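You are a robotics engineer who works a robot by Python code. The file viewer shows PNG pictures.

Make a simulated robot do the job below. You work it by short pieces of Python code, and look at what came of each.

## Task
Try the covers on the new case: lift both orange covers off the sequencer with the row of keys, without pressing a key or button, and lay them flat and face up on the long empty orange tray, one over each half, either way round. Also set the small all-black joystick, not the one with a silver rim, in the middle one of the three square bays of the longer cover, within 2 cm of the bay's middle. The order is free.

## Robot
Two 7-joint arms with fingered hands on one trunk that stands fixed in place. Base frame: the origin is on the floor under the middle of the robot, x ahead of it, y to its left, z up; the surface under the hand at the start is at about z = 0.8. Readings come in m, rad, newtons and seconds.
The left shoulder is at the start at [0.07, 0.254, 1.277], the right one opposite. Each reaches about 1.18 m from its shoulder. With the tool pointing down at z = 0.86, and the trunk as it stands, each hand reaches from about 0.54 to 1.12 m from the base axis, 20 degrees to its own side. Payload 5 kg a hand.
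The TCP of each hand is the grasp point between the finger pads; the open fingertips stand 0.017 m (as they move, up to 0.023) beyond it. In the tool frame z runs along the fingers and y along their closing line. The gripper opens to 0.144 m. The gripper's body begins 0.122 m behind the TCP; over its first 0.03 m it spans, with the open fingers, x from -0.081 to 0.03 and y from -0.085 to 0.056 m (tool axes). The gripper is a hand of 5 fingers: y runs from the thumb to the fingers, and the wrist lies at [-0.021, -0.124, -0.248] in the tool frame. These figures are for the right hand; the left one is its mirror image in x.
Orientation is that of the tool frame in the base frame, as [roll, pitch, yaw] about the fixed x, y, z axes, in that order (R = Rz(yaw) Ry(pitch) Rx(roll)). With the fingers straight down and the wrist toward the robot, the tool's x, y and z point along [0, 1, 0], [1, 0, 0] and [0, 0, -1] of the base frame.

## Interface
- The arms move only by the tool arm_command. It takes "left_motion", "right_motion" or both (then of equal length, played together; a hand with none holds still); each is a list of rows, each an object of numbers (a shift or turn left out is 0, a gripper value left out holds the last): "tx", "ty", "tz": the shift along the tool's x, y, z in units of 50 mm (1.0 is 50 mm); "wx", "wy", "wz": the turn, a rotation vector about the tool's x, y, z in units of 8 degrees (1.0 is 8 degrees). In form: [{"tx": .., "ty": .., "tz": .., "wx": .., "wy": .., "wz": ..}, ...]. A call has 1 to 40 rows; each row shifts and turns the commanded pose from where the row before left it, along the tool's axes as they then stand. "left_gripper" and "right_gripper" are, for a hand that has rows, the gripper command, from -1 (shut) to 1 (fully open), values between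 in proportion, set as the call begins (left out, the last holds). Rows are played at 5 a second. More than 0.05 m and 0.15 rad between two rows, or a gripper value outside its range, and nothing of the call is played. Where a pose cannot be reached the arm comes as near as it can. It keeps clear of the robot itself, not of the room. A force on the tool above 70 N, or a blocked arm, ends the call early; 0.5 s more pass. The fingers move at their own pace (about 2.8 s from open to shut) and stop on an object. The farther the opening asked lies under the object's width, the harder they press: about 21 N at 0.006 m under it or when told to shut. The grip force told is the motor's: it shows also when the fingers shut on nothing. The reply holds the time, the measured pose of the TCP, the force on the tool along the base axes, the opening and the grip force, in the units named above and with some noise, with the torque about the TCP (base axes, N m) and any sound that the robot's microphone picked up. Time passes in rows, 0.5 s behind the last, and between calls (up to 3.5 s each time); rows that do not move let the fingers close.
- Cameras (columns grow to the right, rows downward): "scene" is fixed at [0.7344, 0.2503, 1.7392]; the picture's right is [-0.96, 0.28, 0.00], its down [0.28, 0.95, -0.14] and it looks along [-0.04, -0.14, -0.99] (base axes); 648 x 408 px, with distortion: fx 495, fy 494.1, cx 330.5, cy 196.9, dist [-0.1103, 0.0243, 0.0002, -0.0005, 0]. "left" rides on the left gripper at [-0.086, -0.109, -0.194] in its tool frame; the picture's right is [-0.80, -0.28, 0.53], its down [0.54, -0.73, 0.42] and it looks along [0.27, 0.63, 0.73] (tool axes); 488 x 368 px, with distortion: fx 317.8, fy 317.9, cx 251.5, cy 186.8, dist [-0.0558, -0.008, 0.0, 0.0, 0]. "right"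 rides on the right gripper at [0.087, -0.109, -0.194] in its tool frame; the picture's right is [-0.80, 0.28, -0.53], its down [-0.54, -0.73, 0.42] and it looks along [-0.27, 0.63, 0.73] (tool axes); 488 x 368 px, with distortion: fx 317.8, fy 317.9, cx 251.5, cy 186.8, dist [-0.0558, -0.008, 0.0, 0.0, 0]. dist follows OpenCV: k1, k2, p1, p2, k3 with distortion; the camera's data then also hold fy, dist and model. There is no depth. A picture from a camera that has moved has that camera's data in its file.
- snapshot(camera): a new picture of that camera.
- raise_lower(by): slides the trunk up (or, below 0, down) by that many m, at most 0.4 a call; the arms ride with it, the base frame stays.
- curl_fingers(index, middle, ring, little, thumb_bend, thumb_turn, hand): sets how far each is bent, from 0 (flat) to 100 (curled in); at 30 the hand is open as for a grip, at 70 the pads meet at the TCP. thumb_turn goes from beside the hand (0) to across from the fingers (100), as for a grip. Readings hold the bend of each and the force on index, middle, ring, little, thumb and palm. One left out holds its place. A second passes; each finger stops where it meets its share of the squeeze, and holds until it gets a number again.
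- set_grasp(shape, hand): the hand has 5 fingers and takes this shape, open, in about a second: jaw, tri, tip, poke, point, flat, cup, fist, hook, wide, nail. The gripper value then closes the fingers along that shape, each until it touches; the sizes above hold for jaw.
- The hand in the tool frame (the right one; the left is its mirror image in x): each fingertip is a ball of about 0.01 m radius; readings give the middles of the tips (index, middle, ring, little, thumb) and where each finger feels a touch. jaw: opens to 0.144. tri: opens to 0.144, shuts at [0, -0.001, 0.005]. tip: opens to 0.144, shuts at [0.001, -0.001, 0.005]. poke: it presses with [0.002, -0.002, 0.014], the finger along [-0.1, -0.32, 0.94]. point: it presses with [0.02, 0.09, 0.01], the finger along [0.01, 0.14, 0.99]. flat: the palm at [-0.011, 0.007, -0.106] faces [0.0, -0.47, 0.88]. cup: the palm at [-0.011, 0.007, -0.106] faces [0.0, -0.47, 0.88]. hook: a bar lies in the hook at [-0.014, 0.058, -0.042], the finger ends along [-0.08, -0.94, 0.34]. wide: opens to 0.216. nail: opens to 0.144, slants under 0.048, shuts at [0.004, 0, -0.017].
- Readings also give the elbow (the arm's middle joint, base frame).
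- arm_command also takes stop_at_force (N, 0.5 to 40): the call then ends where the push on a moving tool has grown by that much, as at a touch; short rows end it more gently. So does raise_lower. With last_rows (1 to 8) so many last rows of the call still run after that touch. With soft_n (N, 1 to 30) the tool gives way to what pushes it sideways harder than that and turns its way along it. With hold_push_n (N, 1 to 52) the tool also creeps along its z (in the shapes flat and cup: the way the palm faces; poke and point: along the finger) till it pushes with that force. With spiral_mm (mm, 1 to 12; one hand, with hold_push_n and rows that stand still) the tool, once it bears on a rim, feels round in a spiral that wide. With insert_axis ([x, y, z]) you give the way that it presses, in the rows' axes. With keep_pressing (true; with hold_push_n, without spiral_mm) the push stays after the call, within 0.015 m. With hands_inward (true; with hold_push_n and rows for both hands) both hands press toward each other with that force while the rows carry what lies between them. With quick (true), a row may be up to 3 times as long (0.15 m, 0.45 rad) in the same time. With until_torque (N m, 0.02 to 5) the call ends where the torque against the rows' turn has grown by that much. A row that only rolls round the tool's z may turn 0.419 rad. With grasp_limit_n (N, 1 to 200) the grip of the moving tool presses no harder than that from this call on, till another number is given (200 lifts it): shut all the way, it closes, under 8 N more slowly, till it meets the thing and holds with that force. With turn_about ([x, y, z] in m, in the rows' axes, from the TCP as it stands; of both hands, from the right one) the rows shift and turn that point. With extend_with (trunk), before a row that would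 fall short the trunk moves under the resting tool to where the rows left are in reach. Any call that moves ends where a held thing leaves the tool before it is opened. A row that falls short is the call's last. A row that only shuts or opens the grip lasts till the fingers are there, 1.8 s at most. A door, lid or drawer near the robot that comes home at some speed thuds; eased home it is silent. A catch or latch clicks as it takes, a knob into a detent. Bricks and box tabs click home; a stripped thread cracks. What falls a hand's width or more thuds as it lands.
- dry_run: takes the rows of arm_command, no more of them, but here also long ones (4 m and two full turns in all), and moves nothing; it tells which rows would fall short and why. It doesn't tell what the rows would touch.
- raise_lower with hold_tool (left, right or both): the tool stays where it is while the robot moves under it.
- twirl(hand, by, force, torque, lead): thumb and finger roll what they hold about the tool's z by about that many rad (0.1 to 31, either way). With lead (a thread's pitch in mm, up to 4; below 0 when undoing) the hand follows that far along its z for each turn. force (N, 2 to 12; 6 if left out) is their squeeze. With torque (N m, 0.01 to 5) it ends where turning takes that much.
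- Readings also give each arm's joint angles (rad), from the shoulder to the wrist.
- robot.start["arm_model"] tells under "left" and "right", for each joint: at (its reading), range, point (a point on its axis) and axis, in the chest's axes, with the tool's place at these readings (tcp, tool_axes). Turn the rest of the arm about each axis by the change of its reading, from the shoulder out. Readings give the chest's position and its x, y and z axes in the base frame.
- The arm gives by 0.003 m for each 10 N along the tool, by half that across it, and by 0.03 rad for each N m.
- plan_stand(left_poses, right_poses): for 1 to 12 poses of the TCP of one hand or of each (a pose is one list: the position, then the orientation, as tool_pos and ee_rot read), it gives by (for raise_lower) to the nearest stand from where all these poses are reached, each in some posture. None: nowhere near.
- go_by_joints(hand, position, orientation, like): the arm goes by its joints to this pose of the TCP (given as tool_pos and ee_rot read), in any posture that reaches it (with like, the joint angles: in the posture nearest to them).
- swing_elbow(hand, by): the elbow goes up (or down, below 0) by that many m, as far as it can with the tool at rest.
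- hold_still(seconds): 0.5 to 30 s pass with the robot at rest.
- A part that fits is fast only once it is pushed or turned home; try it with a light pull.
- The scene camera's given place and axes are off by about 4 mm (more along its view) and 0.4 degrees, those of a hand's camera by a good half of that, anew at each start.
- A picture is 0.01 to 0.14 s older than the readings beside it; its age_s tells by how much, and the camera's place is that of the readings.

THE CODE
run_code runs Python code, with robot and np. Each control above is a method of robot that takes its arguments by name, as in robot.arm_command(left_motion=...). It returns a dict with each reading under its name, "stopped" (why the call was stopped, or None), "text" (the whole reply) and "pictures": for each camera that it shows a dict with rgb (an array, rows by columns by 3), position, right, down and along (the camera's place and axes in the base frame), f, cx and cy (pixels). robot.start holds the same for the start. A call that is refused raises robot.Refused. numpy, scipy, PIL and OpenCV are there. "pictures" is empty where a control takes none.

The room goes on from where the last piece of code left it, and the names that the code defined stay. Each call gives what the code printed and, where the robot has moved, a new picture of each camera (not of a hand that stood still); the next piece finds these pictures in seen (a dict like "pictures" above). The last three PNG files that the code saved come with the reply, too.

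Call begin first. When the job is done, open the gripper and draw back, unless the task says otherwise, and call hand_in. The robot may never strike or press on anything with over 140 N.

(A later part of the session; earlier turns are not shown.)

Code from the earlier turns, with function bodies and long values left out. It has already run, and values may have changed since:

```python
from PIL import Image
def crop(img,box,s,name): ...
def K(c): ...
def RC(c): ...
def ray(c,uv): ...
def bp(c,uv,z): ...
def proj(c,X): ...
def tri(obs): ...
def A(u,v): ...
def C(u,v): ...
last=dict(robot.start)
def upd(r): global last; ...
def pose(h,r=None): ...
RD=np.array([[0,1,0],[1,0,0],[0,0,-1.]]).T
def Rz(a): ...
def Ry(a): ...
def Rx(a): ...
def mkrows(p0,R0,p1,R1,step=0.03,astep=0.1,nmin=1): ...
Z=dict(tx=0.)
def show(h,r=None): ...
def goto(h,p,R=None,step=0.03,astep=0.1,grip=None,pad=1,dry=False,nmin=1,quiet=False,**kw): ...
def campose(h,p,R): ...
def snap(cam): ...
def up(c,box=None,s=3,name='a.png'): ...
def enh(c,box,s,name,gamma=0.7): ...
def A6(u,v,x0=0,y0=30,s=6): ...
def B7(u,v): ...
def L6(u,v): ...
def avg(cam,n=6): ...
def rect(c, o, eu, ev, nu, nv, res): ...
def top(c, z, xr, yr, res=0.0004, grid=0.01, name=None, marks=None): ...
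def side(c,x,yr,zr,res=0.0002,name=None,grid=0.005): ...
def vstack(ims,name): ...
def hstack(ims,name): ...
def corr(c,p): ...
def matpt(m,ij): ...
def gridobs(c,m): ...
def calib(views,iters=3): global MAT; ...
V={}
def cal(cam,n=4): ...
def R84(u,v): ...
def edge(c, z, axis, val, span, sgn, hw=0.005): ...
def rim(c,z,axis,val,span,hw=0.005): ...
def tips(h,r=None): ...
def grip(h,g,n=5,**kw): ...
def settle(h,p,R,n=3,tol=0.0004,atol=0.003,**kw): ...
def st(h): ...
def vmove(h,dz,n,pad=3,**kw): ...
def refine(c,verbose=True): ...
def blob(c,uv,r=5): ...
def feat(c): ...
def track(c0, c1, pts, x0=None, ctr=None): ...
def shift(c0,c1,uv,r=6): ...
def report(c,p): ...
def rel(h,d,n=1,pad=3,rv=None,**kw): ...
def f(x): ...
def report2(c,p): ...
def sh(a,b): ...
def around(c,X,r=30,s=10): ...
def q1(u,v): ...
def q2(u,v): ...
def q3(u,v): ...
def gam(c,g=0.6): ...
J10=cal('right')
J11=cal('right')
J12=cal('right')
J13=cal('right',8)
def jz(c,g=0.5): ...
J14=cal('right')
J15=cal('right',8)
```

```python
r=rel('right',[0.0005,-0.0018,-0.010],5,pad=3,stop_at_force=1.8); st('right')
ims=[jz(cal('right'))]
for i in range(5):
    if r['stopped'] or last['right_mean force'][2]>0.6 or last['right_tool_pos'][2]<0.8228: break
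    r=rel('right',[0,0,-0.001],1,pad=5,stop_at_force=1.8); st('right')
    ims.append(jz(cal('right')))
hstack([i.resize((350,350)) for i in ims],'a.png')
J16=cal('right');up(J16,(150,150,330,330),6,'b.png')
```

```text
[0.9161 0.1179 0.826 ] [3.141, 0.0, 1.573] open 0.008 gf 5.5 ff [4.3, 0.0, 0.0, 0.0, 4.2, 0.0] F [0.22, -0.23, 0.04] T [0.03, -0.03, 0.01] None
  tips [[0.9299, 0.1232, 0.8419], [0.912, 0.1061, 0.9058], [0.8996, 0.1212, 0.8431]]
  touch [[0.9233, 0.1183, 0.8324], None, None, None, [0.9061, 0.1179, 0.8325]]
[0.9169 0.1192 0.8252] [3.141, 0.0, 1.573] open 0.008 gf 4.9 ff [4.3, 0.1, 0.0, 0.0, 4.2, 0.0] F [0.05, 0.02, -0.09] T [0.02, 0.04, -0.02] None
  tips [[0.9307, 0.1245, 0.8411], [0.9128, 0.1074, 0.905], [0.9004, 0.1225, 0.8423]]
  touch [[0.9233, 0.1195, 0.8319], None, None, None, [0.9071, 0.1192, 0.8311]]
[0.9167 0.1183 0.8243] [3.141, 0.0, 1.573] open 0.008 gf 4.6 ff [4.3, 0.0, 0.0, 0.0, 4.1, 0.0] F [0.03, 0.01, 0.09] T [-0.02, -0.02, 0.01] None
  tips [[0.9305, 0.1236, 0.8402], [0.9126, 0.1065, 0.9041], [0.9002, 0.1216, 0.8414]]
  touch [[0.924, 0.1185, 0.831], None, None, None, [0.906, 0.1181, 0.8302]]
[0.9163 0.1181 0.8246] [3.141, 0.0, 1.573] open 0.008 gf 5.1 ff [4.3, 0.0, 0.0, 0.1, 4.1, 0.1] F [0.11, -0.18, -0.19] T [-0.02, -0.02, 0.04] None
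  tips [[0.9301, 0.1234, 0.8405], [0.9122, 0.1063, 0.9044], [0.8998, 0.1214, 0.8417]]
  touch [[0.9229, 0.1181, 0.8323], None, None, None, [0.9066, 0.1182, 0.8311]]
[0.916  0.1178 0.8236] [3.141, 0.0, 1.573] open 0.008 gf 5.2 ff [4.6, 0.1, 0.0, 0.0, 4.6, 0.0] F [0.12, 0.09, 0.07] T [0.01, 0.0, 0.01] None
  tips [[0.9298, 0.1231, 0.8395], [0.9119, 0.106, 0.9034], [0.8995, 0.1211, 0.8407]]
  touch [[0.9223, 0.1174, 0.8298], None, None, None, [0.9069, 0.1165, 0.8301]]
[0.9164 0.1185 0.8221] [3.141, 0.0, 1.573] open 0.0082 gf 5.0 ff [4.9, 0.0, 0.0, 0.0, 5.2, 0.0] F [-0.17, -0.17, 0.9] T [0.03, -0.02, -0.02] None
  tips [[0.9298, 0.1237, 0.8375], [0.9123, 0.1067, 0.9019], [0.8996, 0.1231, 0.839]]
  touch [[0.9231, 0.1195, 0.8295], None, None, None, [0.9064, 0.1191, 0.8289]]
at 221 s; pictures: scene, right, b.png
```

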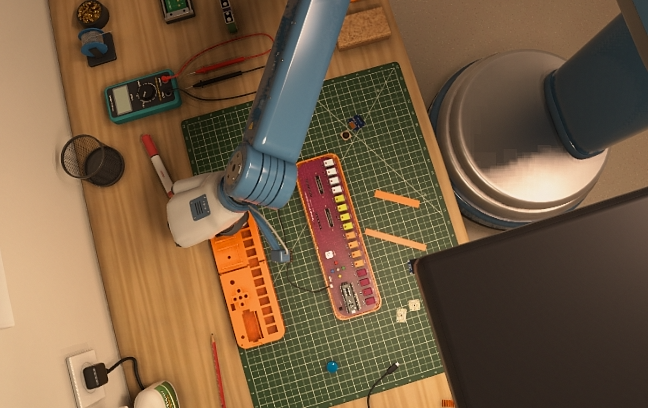

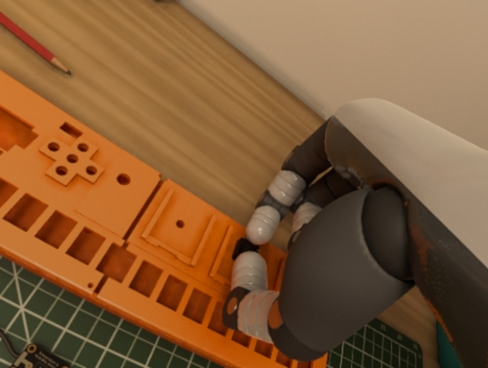

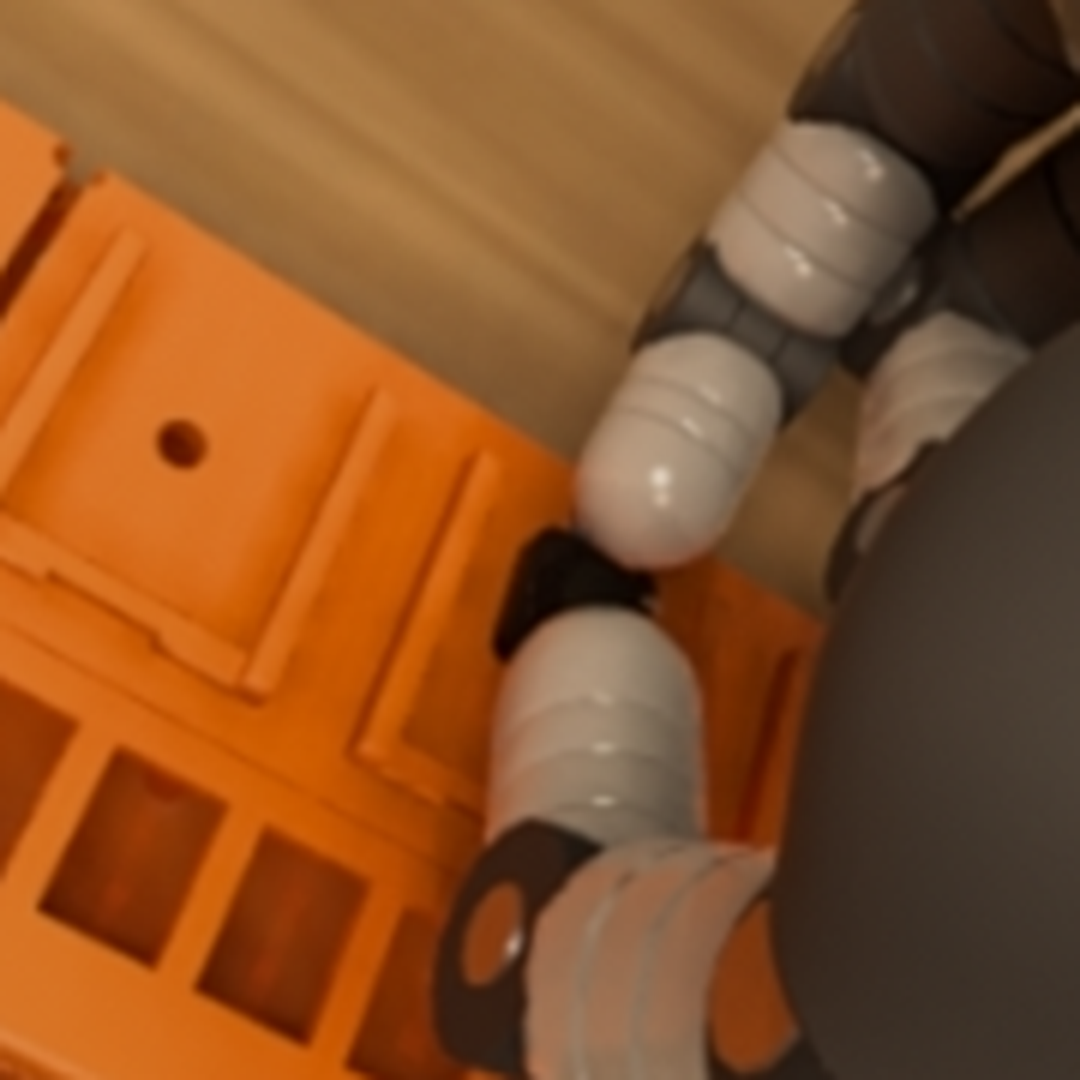

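```python
r=grip('right',-0.79,5); st('right')
a=jz(cal('right'))
r=vmove('right',0.012,4,pad=2); st('right')
b=jz(cal('right'))
r=vmove('right',0.04,4,pad=2); st('right')
hstack([a,b,jz(cal('right'))],'a.png')
```

```text
[0.9164 0.1186 0.8218] [3.141, 0.0, 1.573] open 0.0143 gf 0.1 ff [0.0, 0.1, 0.0, 0.0, 0.0, 0.0] F [0.0, 0.06, 0.23] T [-0.03, 0.03, -0.05] None
  tips [[0.9337, 0.1229, 0.837], [0.9116, 0.1068, 0.8888], [0.8972, 0.1219, 0.8391]]
[0.9172 0.1183 0.8332] [3.141, 0.0, 1.573] open 0.0143 gf 0.0 ff [0.0, 0.1, 0.0, 0.0, 0.1, 0.2] F [-0.58, 0.01, 0.33] T [0.0, -0.03, -0.01] None
  tips [[0.9345, 0.1226, 0.8484], [0.9124, 0.1065, 0.9002], [0.898, 0.1216, 0.8505]]
[0.9158 0.1169 0.8743] [3.139, 0.0, 1.573] open 0.0143 gf 0.0 ff [0.1, 0.1, 0.1, 0.0, 0.1, 0.1] F [-0.15, -0.43, 0.46] T [-0.01, -0.01, -0.01] None
  tips [[0.9331, 0.1212, 0.8895], [0.9109, 0.1051, 0.9413], [0.8965, 0.1202, 0.8916]]
at 225 s; pictures: scene, right, a.png
```

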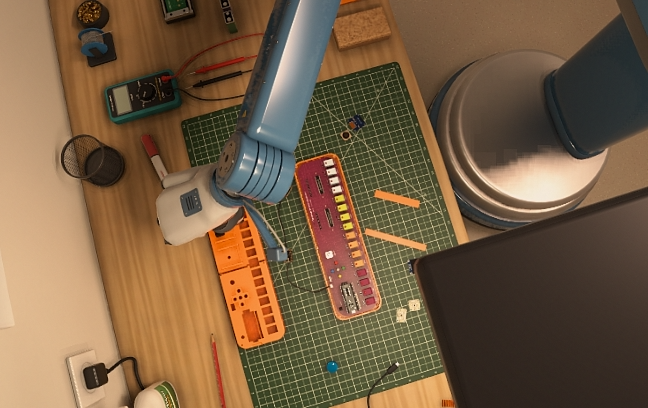

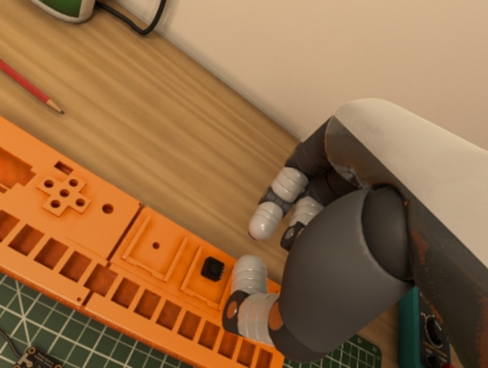

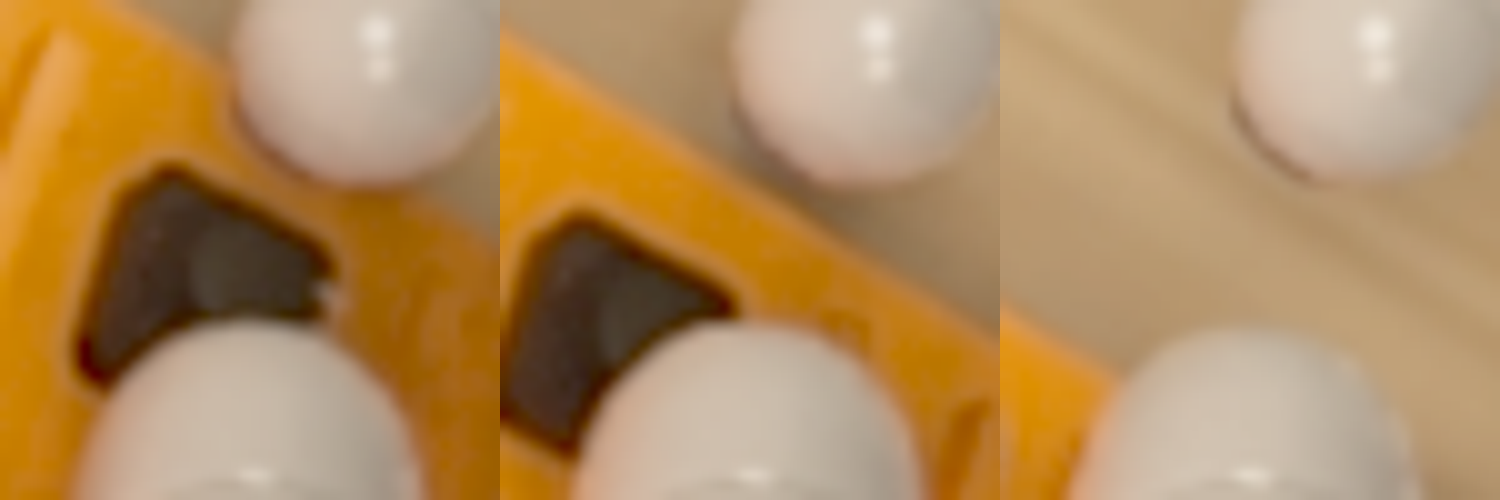

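```python
goto('right',[0.86,0.09,0.94],RD,step=0.02,pad=0,quiet=True)
goto('right',[0.78,0.07,0.94],Ry(-35)@RD,step=0.02,pad=4)
F1=refine(cal('right',6))
goto('right',[0.80,0.17,0.94],Ry(-35)@RD,step=0.02,pad=4)
F2=refine(cal('right',6))
up(F1,(0,120,280,340),5,'a.png')
vstack([side(c,0.8455,(0.02,0.36),(0.795,0.85),0.00025) for c in (F1,F2)]+[top(F1,0.8263,(0.83,0.96),(0.02,0.36),0.00025)],'b.png')
```

```text
right pos [0.7812 0.0705 0.9397] rot [2.533 0.    1.566] F [0.9, -0.4, 1.4] T [-0.01, -0.01, 0.0] open 0.0143 gf 0.0 ff [0.0, 0.0, 0.0, 0.1, 0.0, 0.0] stop None t 228.8
few 1
right pos [0.7994 0.1711 0.9419] rot [2.533 0.    1.566] F [-0.6, 0.3, -0.4] T [-0.01, -0.02, 0.02] open 0.0143 gf 0.0 ff [0.0, 0.1, 0.0, 0.0, 0.0, 0.0] stop None t 230.9
few 0
at 231 s; pictures: scene, right, a.png, b.png
```

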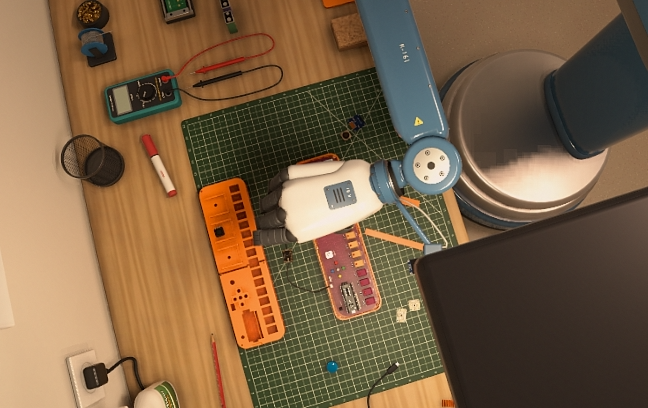

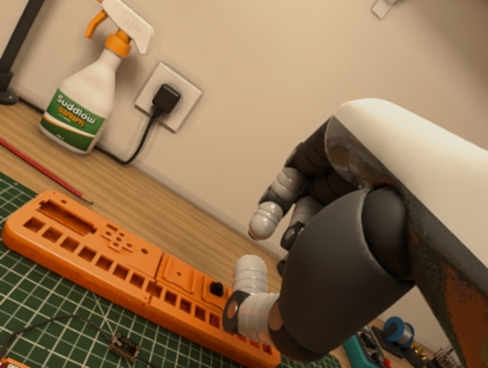

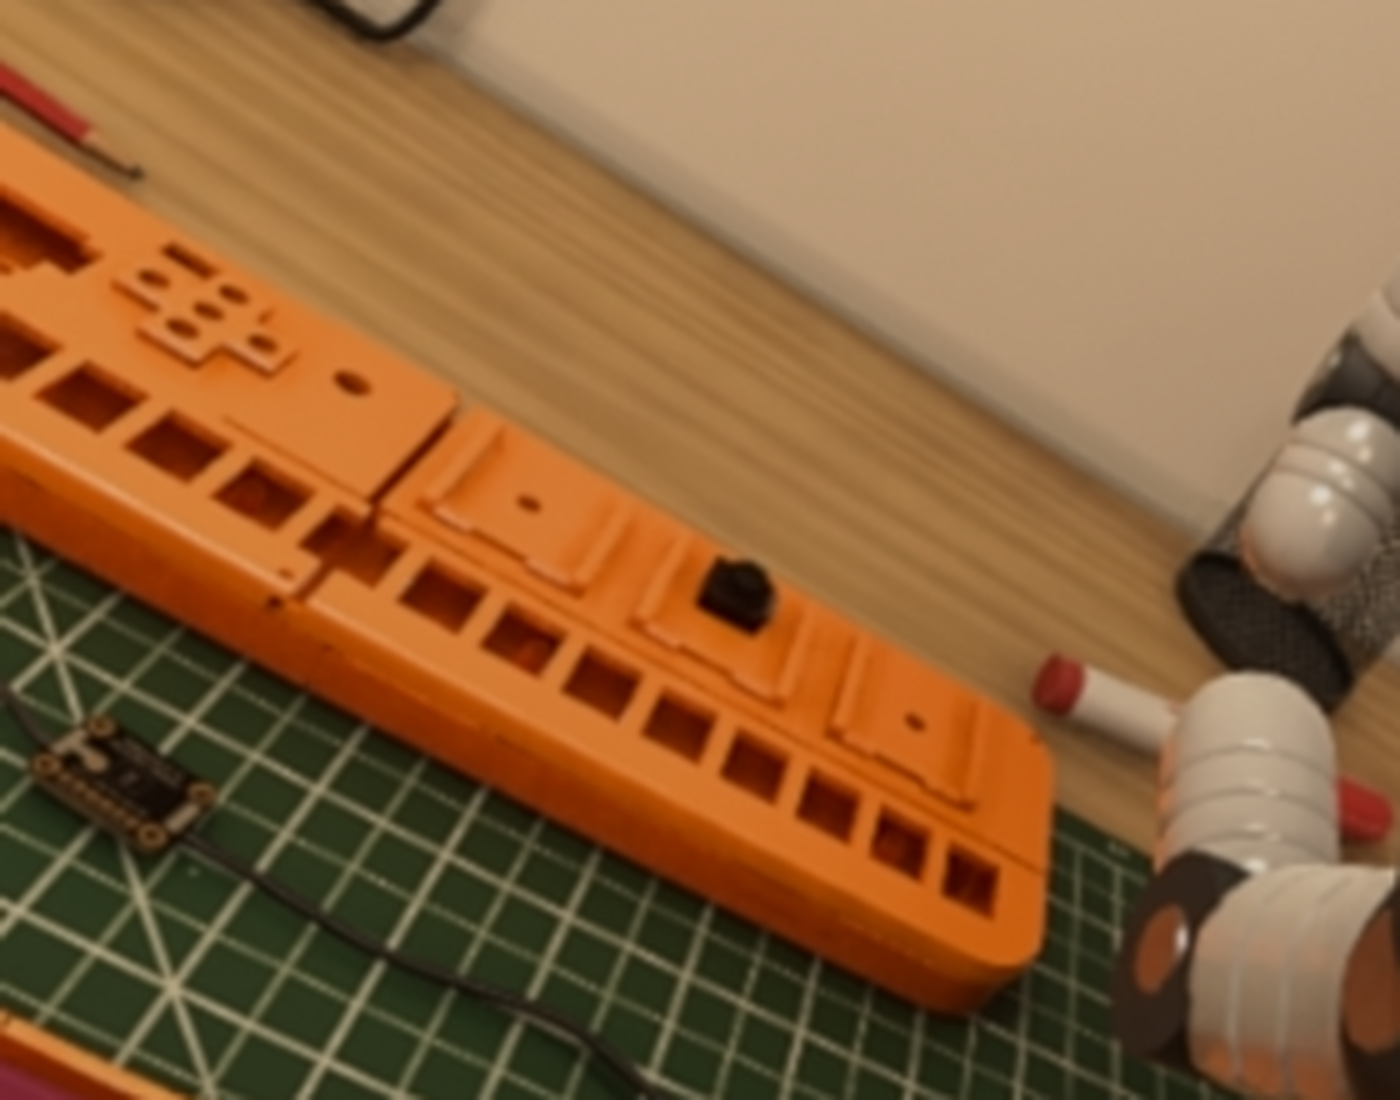

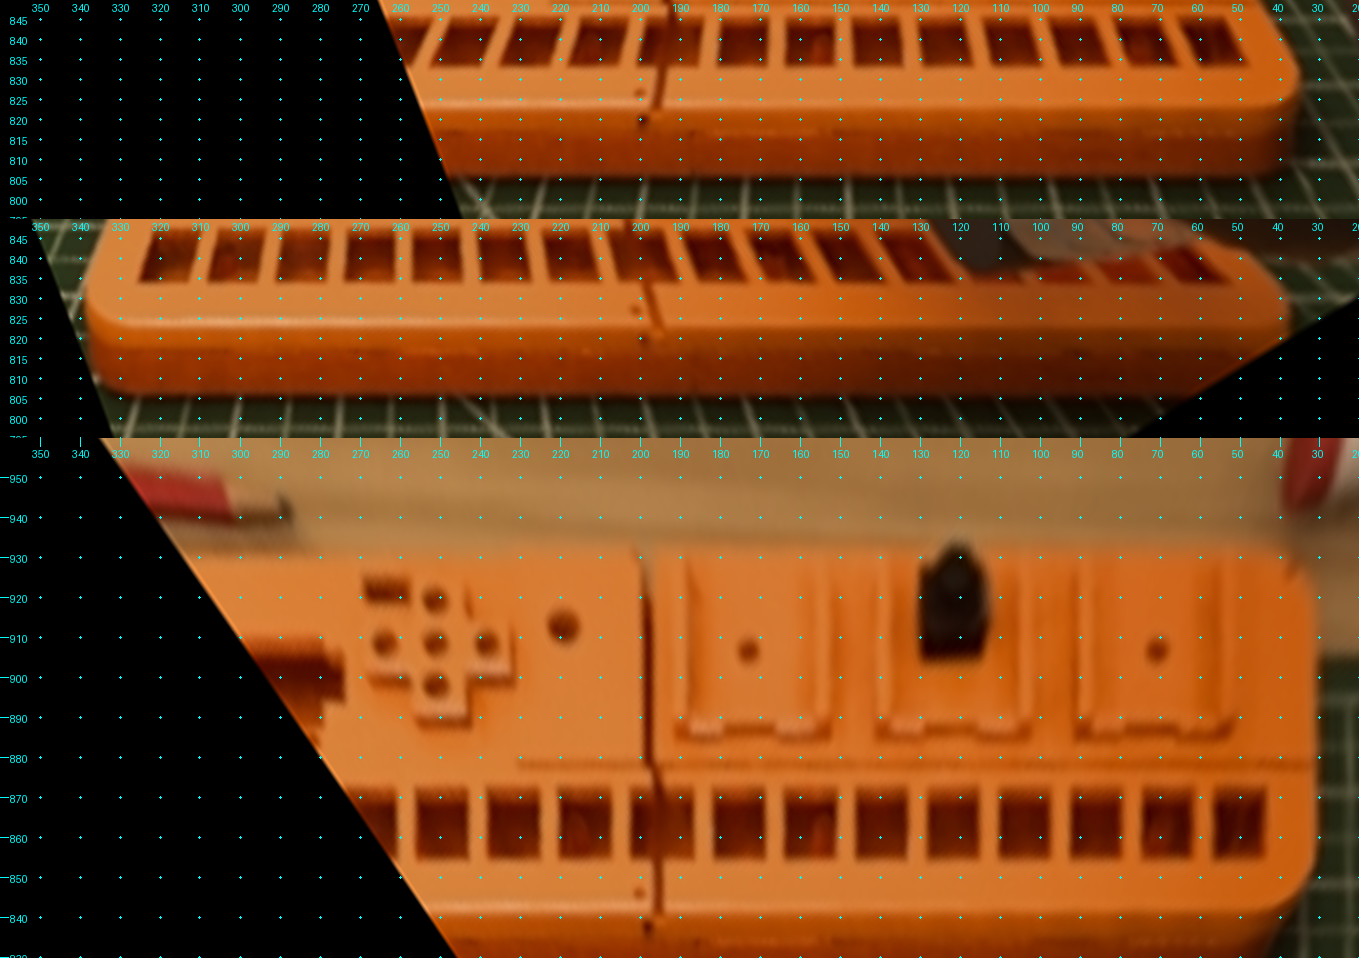

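```python
goto('right',[0.72,-0.10,1.06],RD,step=0.025,pad=1)
upd(robot.set_grasp(shape='jaw',hand='right'));upd(robot.set_grasp(shape='jaw',hand='left'))
r=upd(robot.arm_command(left_motion=[Z]*4,right_motion=[Z]*4,left_gripper=1,right_gripper=1))
r=upd(robot.hold_still(seconds=3)); show('left');show('right')
SF=cal('scene',6)
vstack([top(V['S1'],0.81,(0.46,1.0),(-0.12,0.48),0.0007,0),top(SF,0.81,(0.46,1.0),(-0.12,0.48),0.0007,0)],'a.png')
top(SF,0.8263,(0.83,0.96),(0.02,0.36),0.00025,name='b.png')
print('joystick',bp(SF,blob(SF,proj(SF,[0.915,0.1228,0.83]),8),0.83),'bay holes',[bp(SF,blob(SF,proj(SF,[0.9093,y,0.826]),3),0.826).round(4).tolist() for y in (0.174,0.0713)])
```

```text
right pos [ 0.7213 -0.1009  1.0595] rot [ 3.138 -0.001  1.576] F [0.0, 0.9, -0.3] T [0.0, 0.01, -0.03] open 0.0143 gf 0.1 ff [0.0, 0.0, 0.1, 0.0, 0.0, 0.0] stop None t 234.2
left pos [0.6361 0.5507 1.028 ] rot [3.136 0.004 1.577] F [0.1, -0.2, -0.4] T [-0.02, 0.05, 0.01] open 0.1359 gf 0.0 ff [0.0, 0.0, 0.1, 0.1, 0.1, 0.0] stop None t 240.5
right pos [ 0.7203 -0.1014  1.0605] rot [3.138 0.001 1.576] F [-0.1, 0.3, 0.1] T [0.0, 0.03, -0.02] open 0.1345 gf 0.0 ff [0.0, 0.1, 0.0, 0.0, 0.0, 0.0] stop None t 240.5
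joystick [0.9147 0.1232 0.83  ] bay holes [[0.9094, 0.1736, 0.826], [0.9095, 0.0712, 0.826]]
at 243 s; pictures: scene, right, left, a.png, b.png
```

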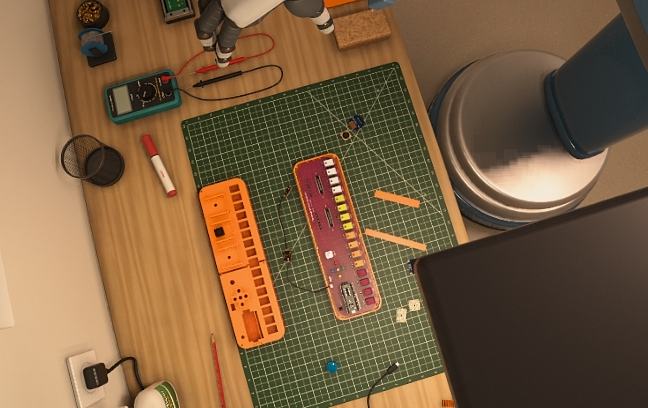

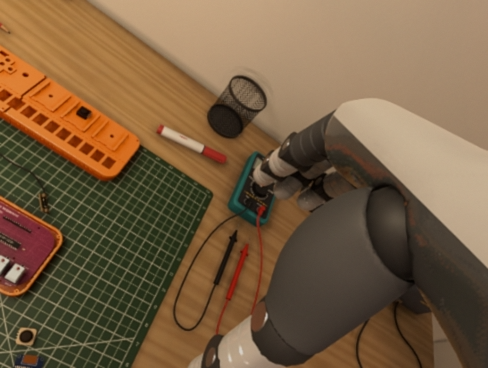

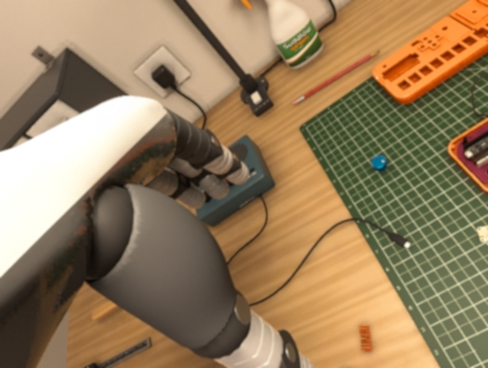

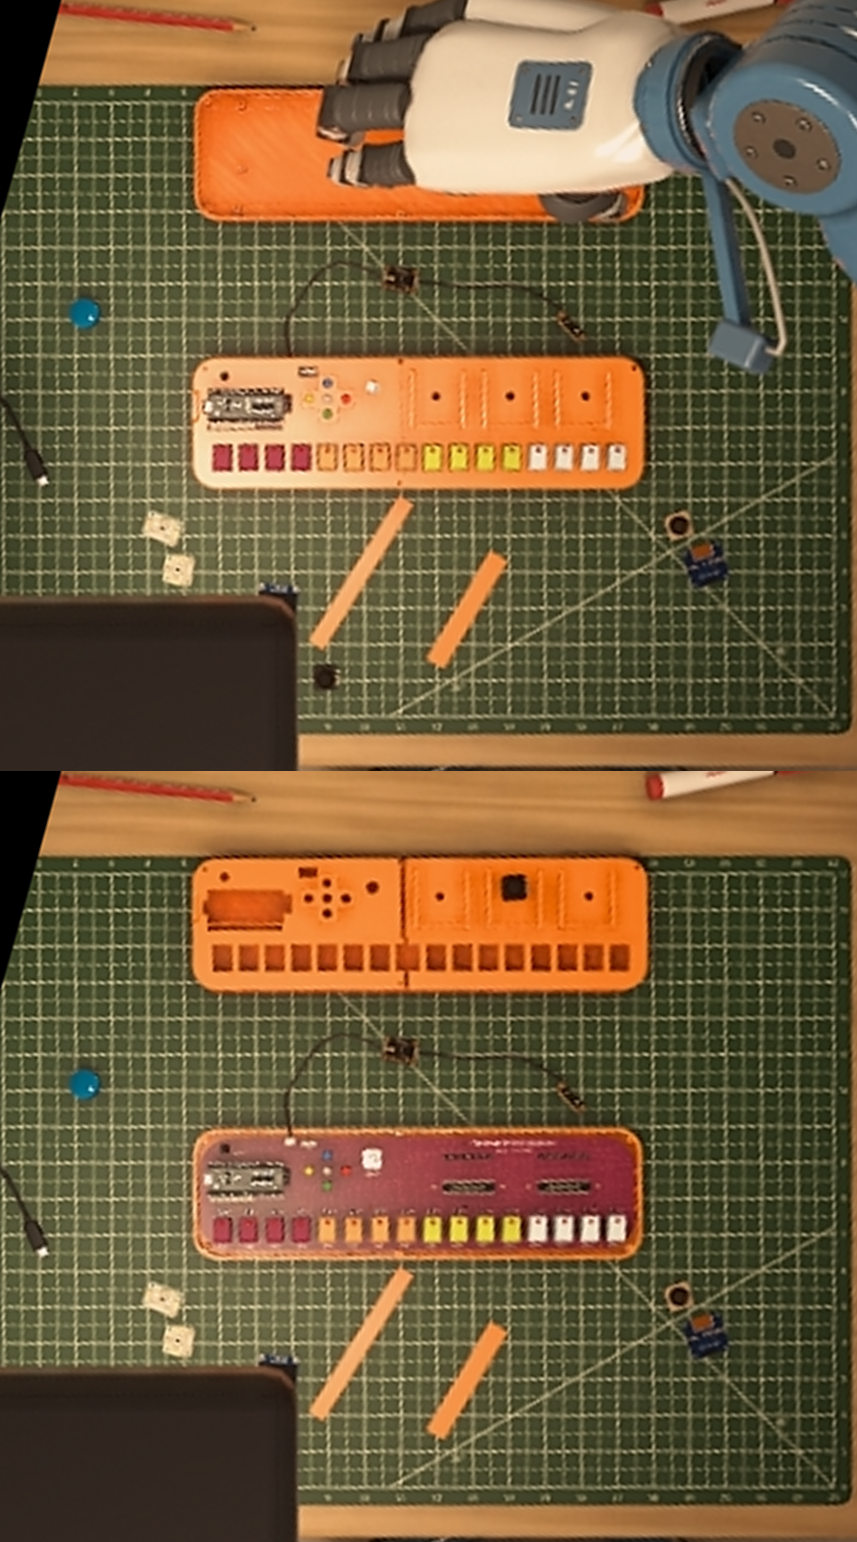

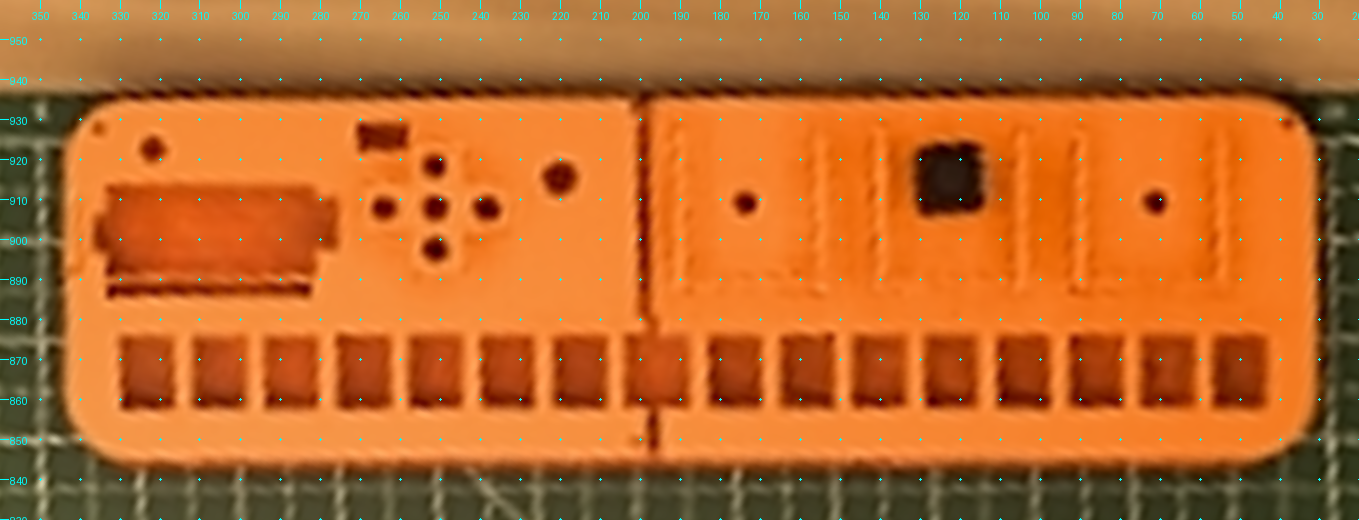

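Request:
hand_in()

```text
Handed in.
```

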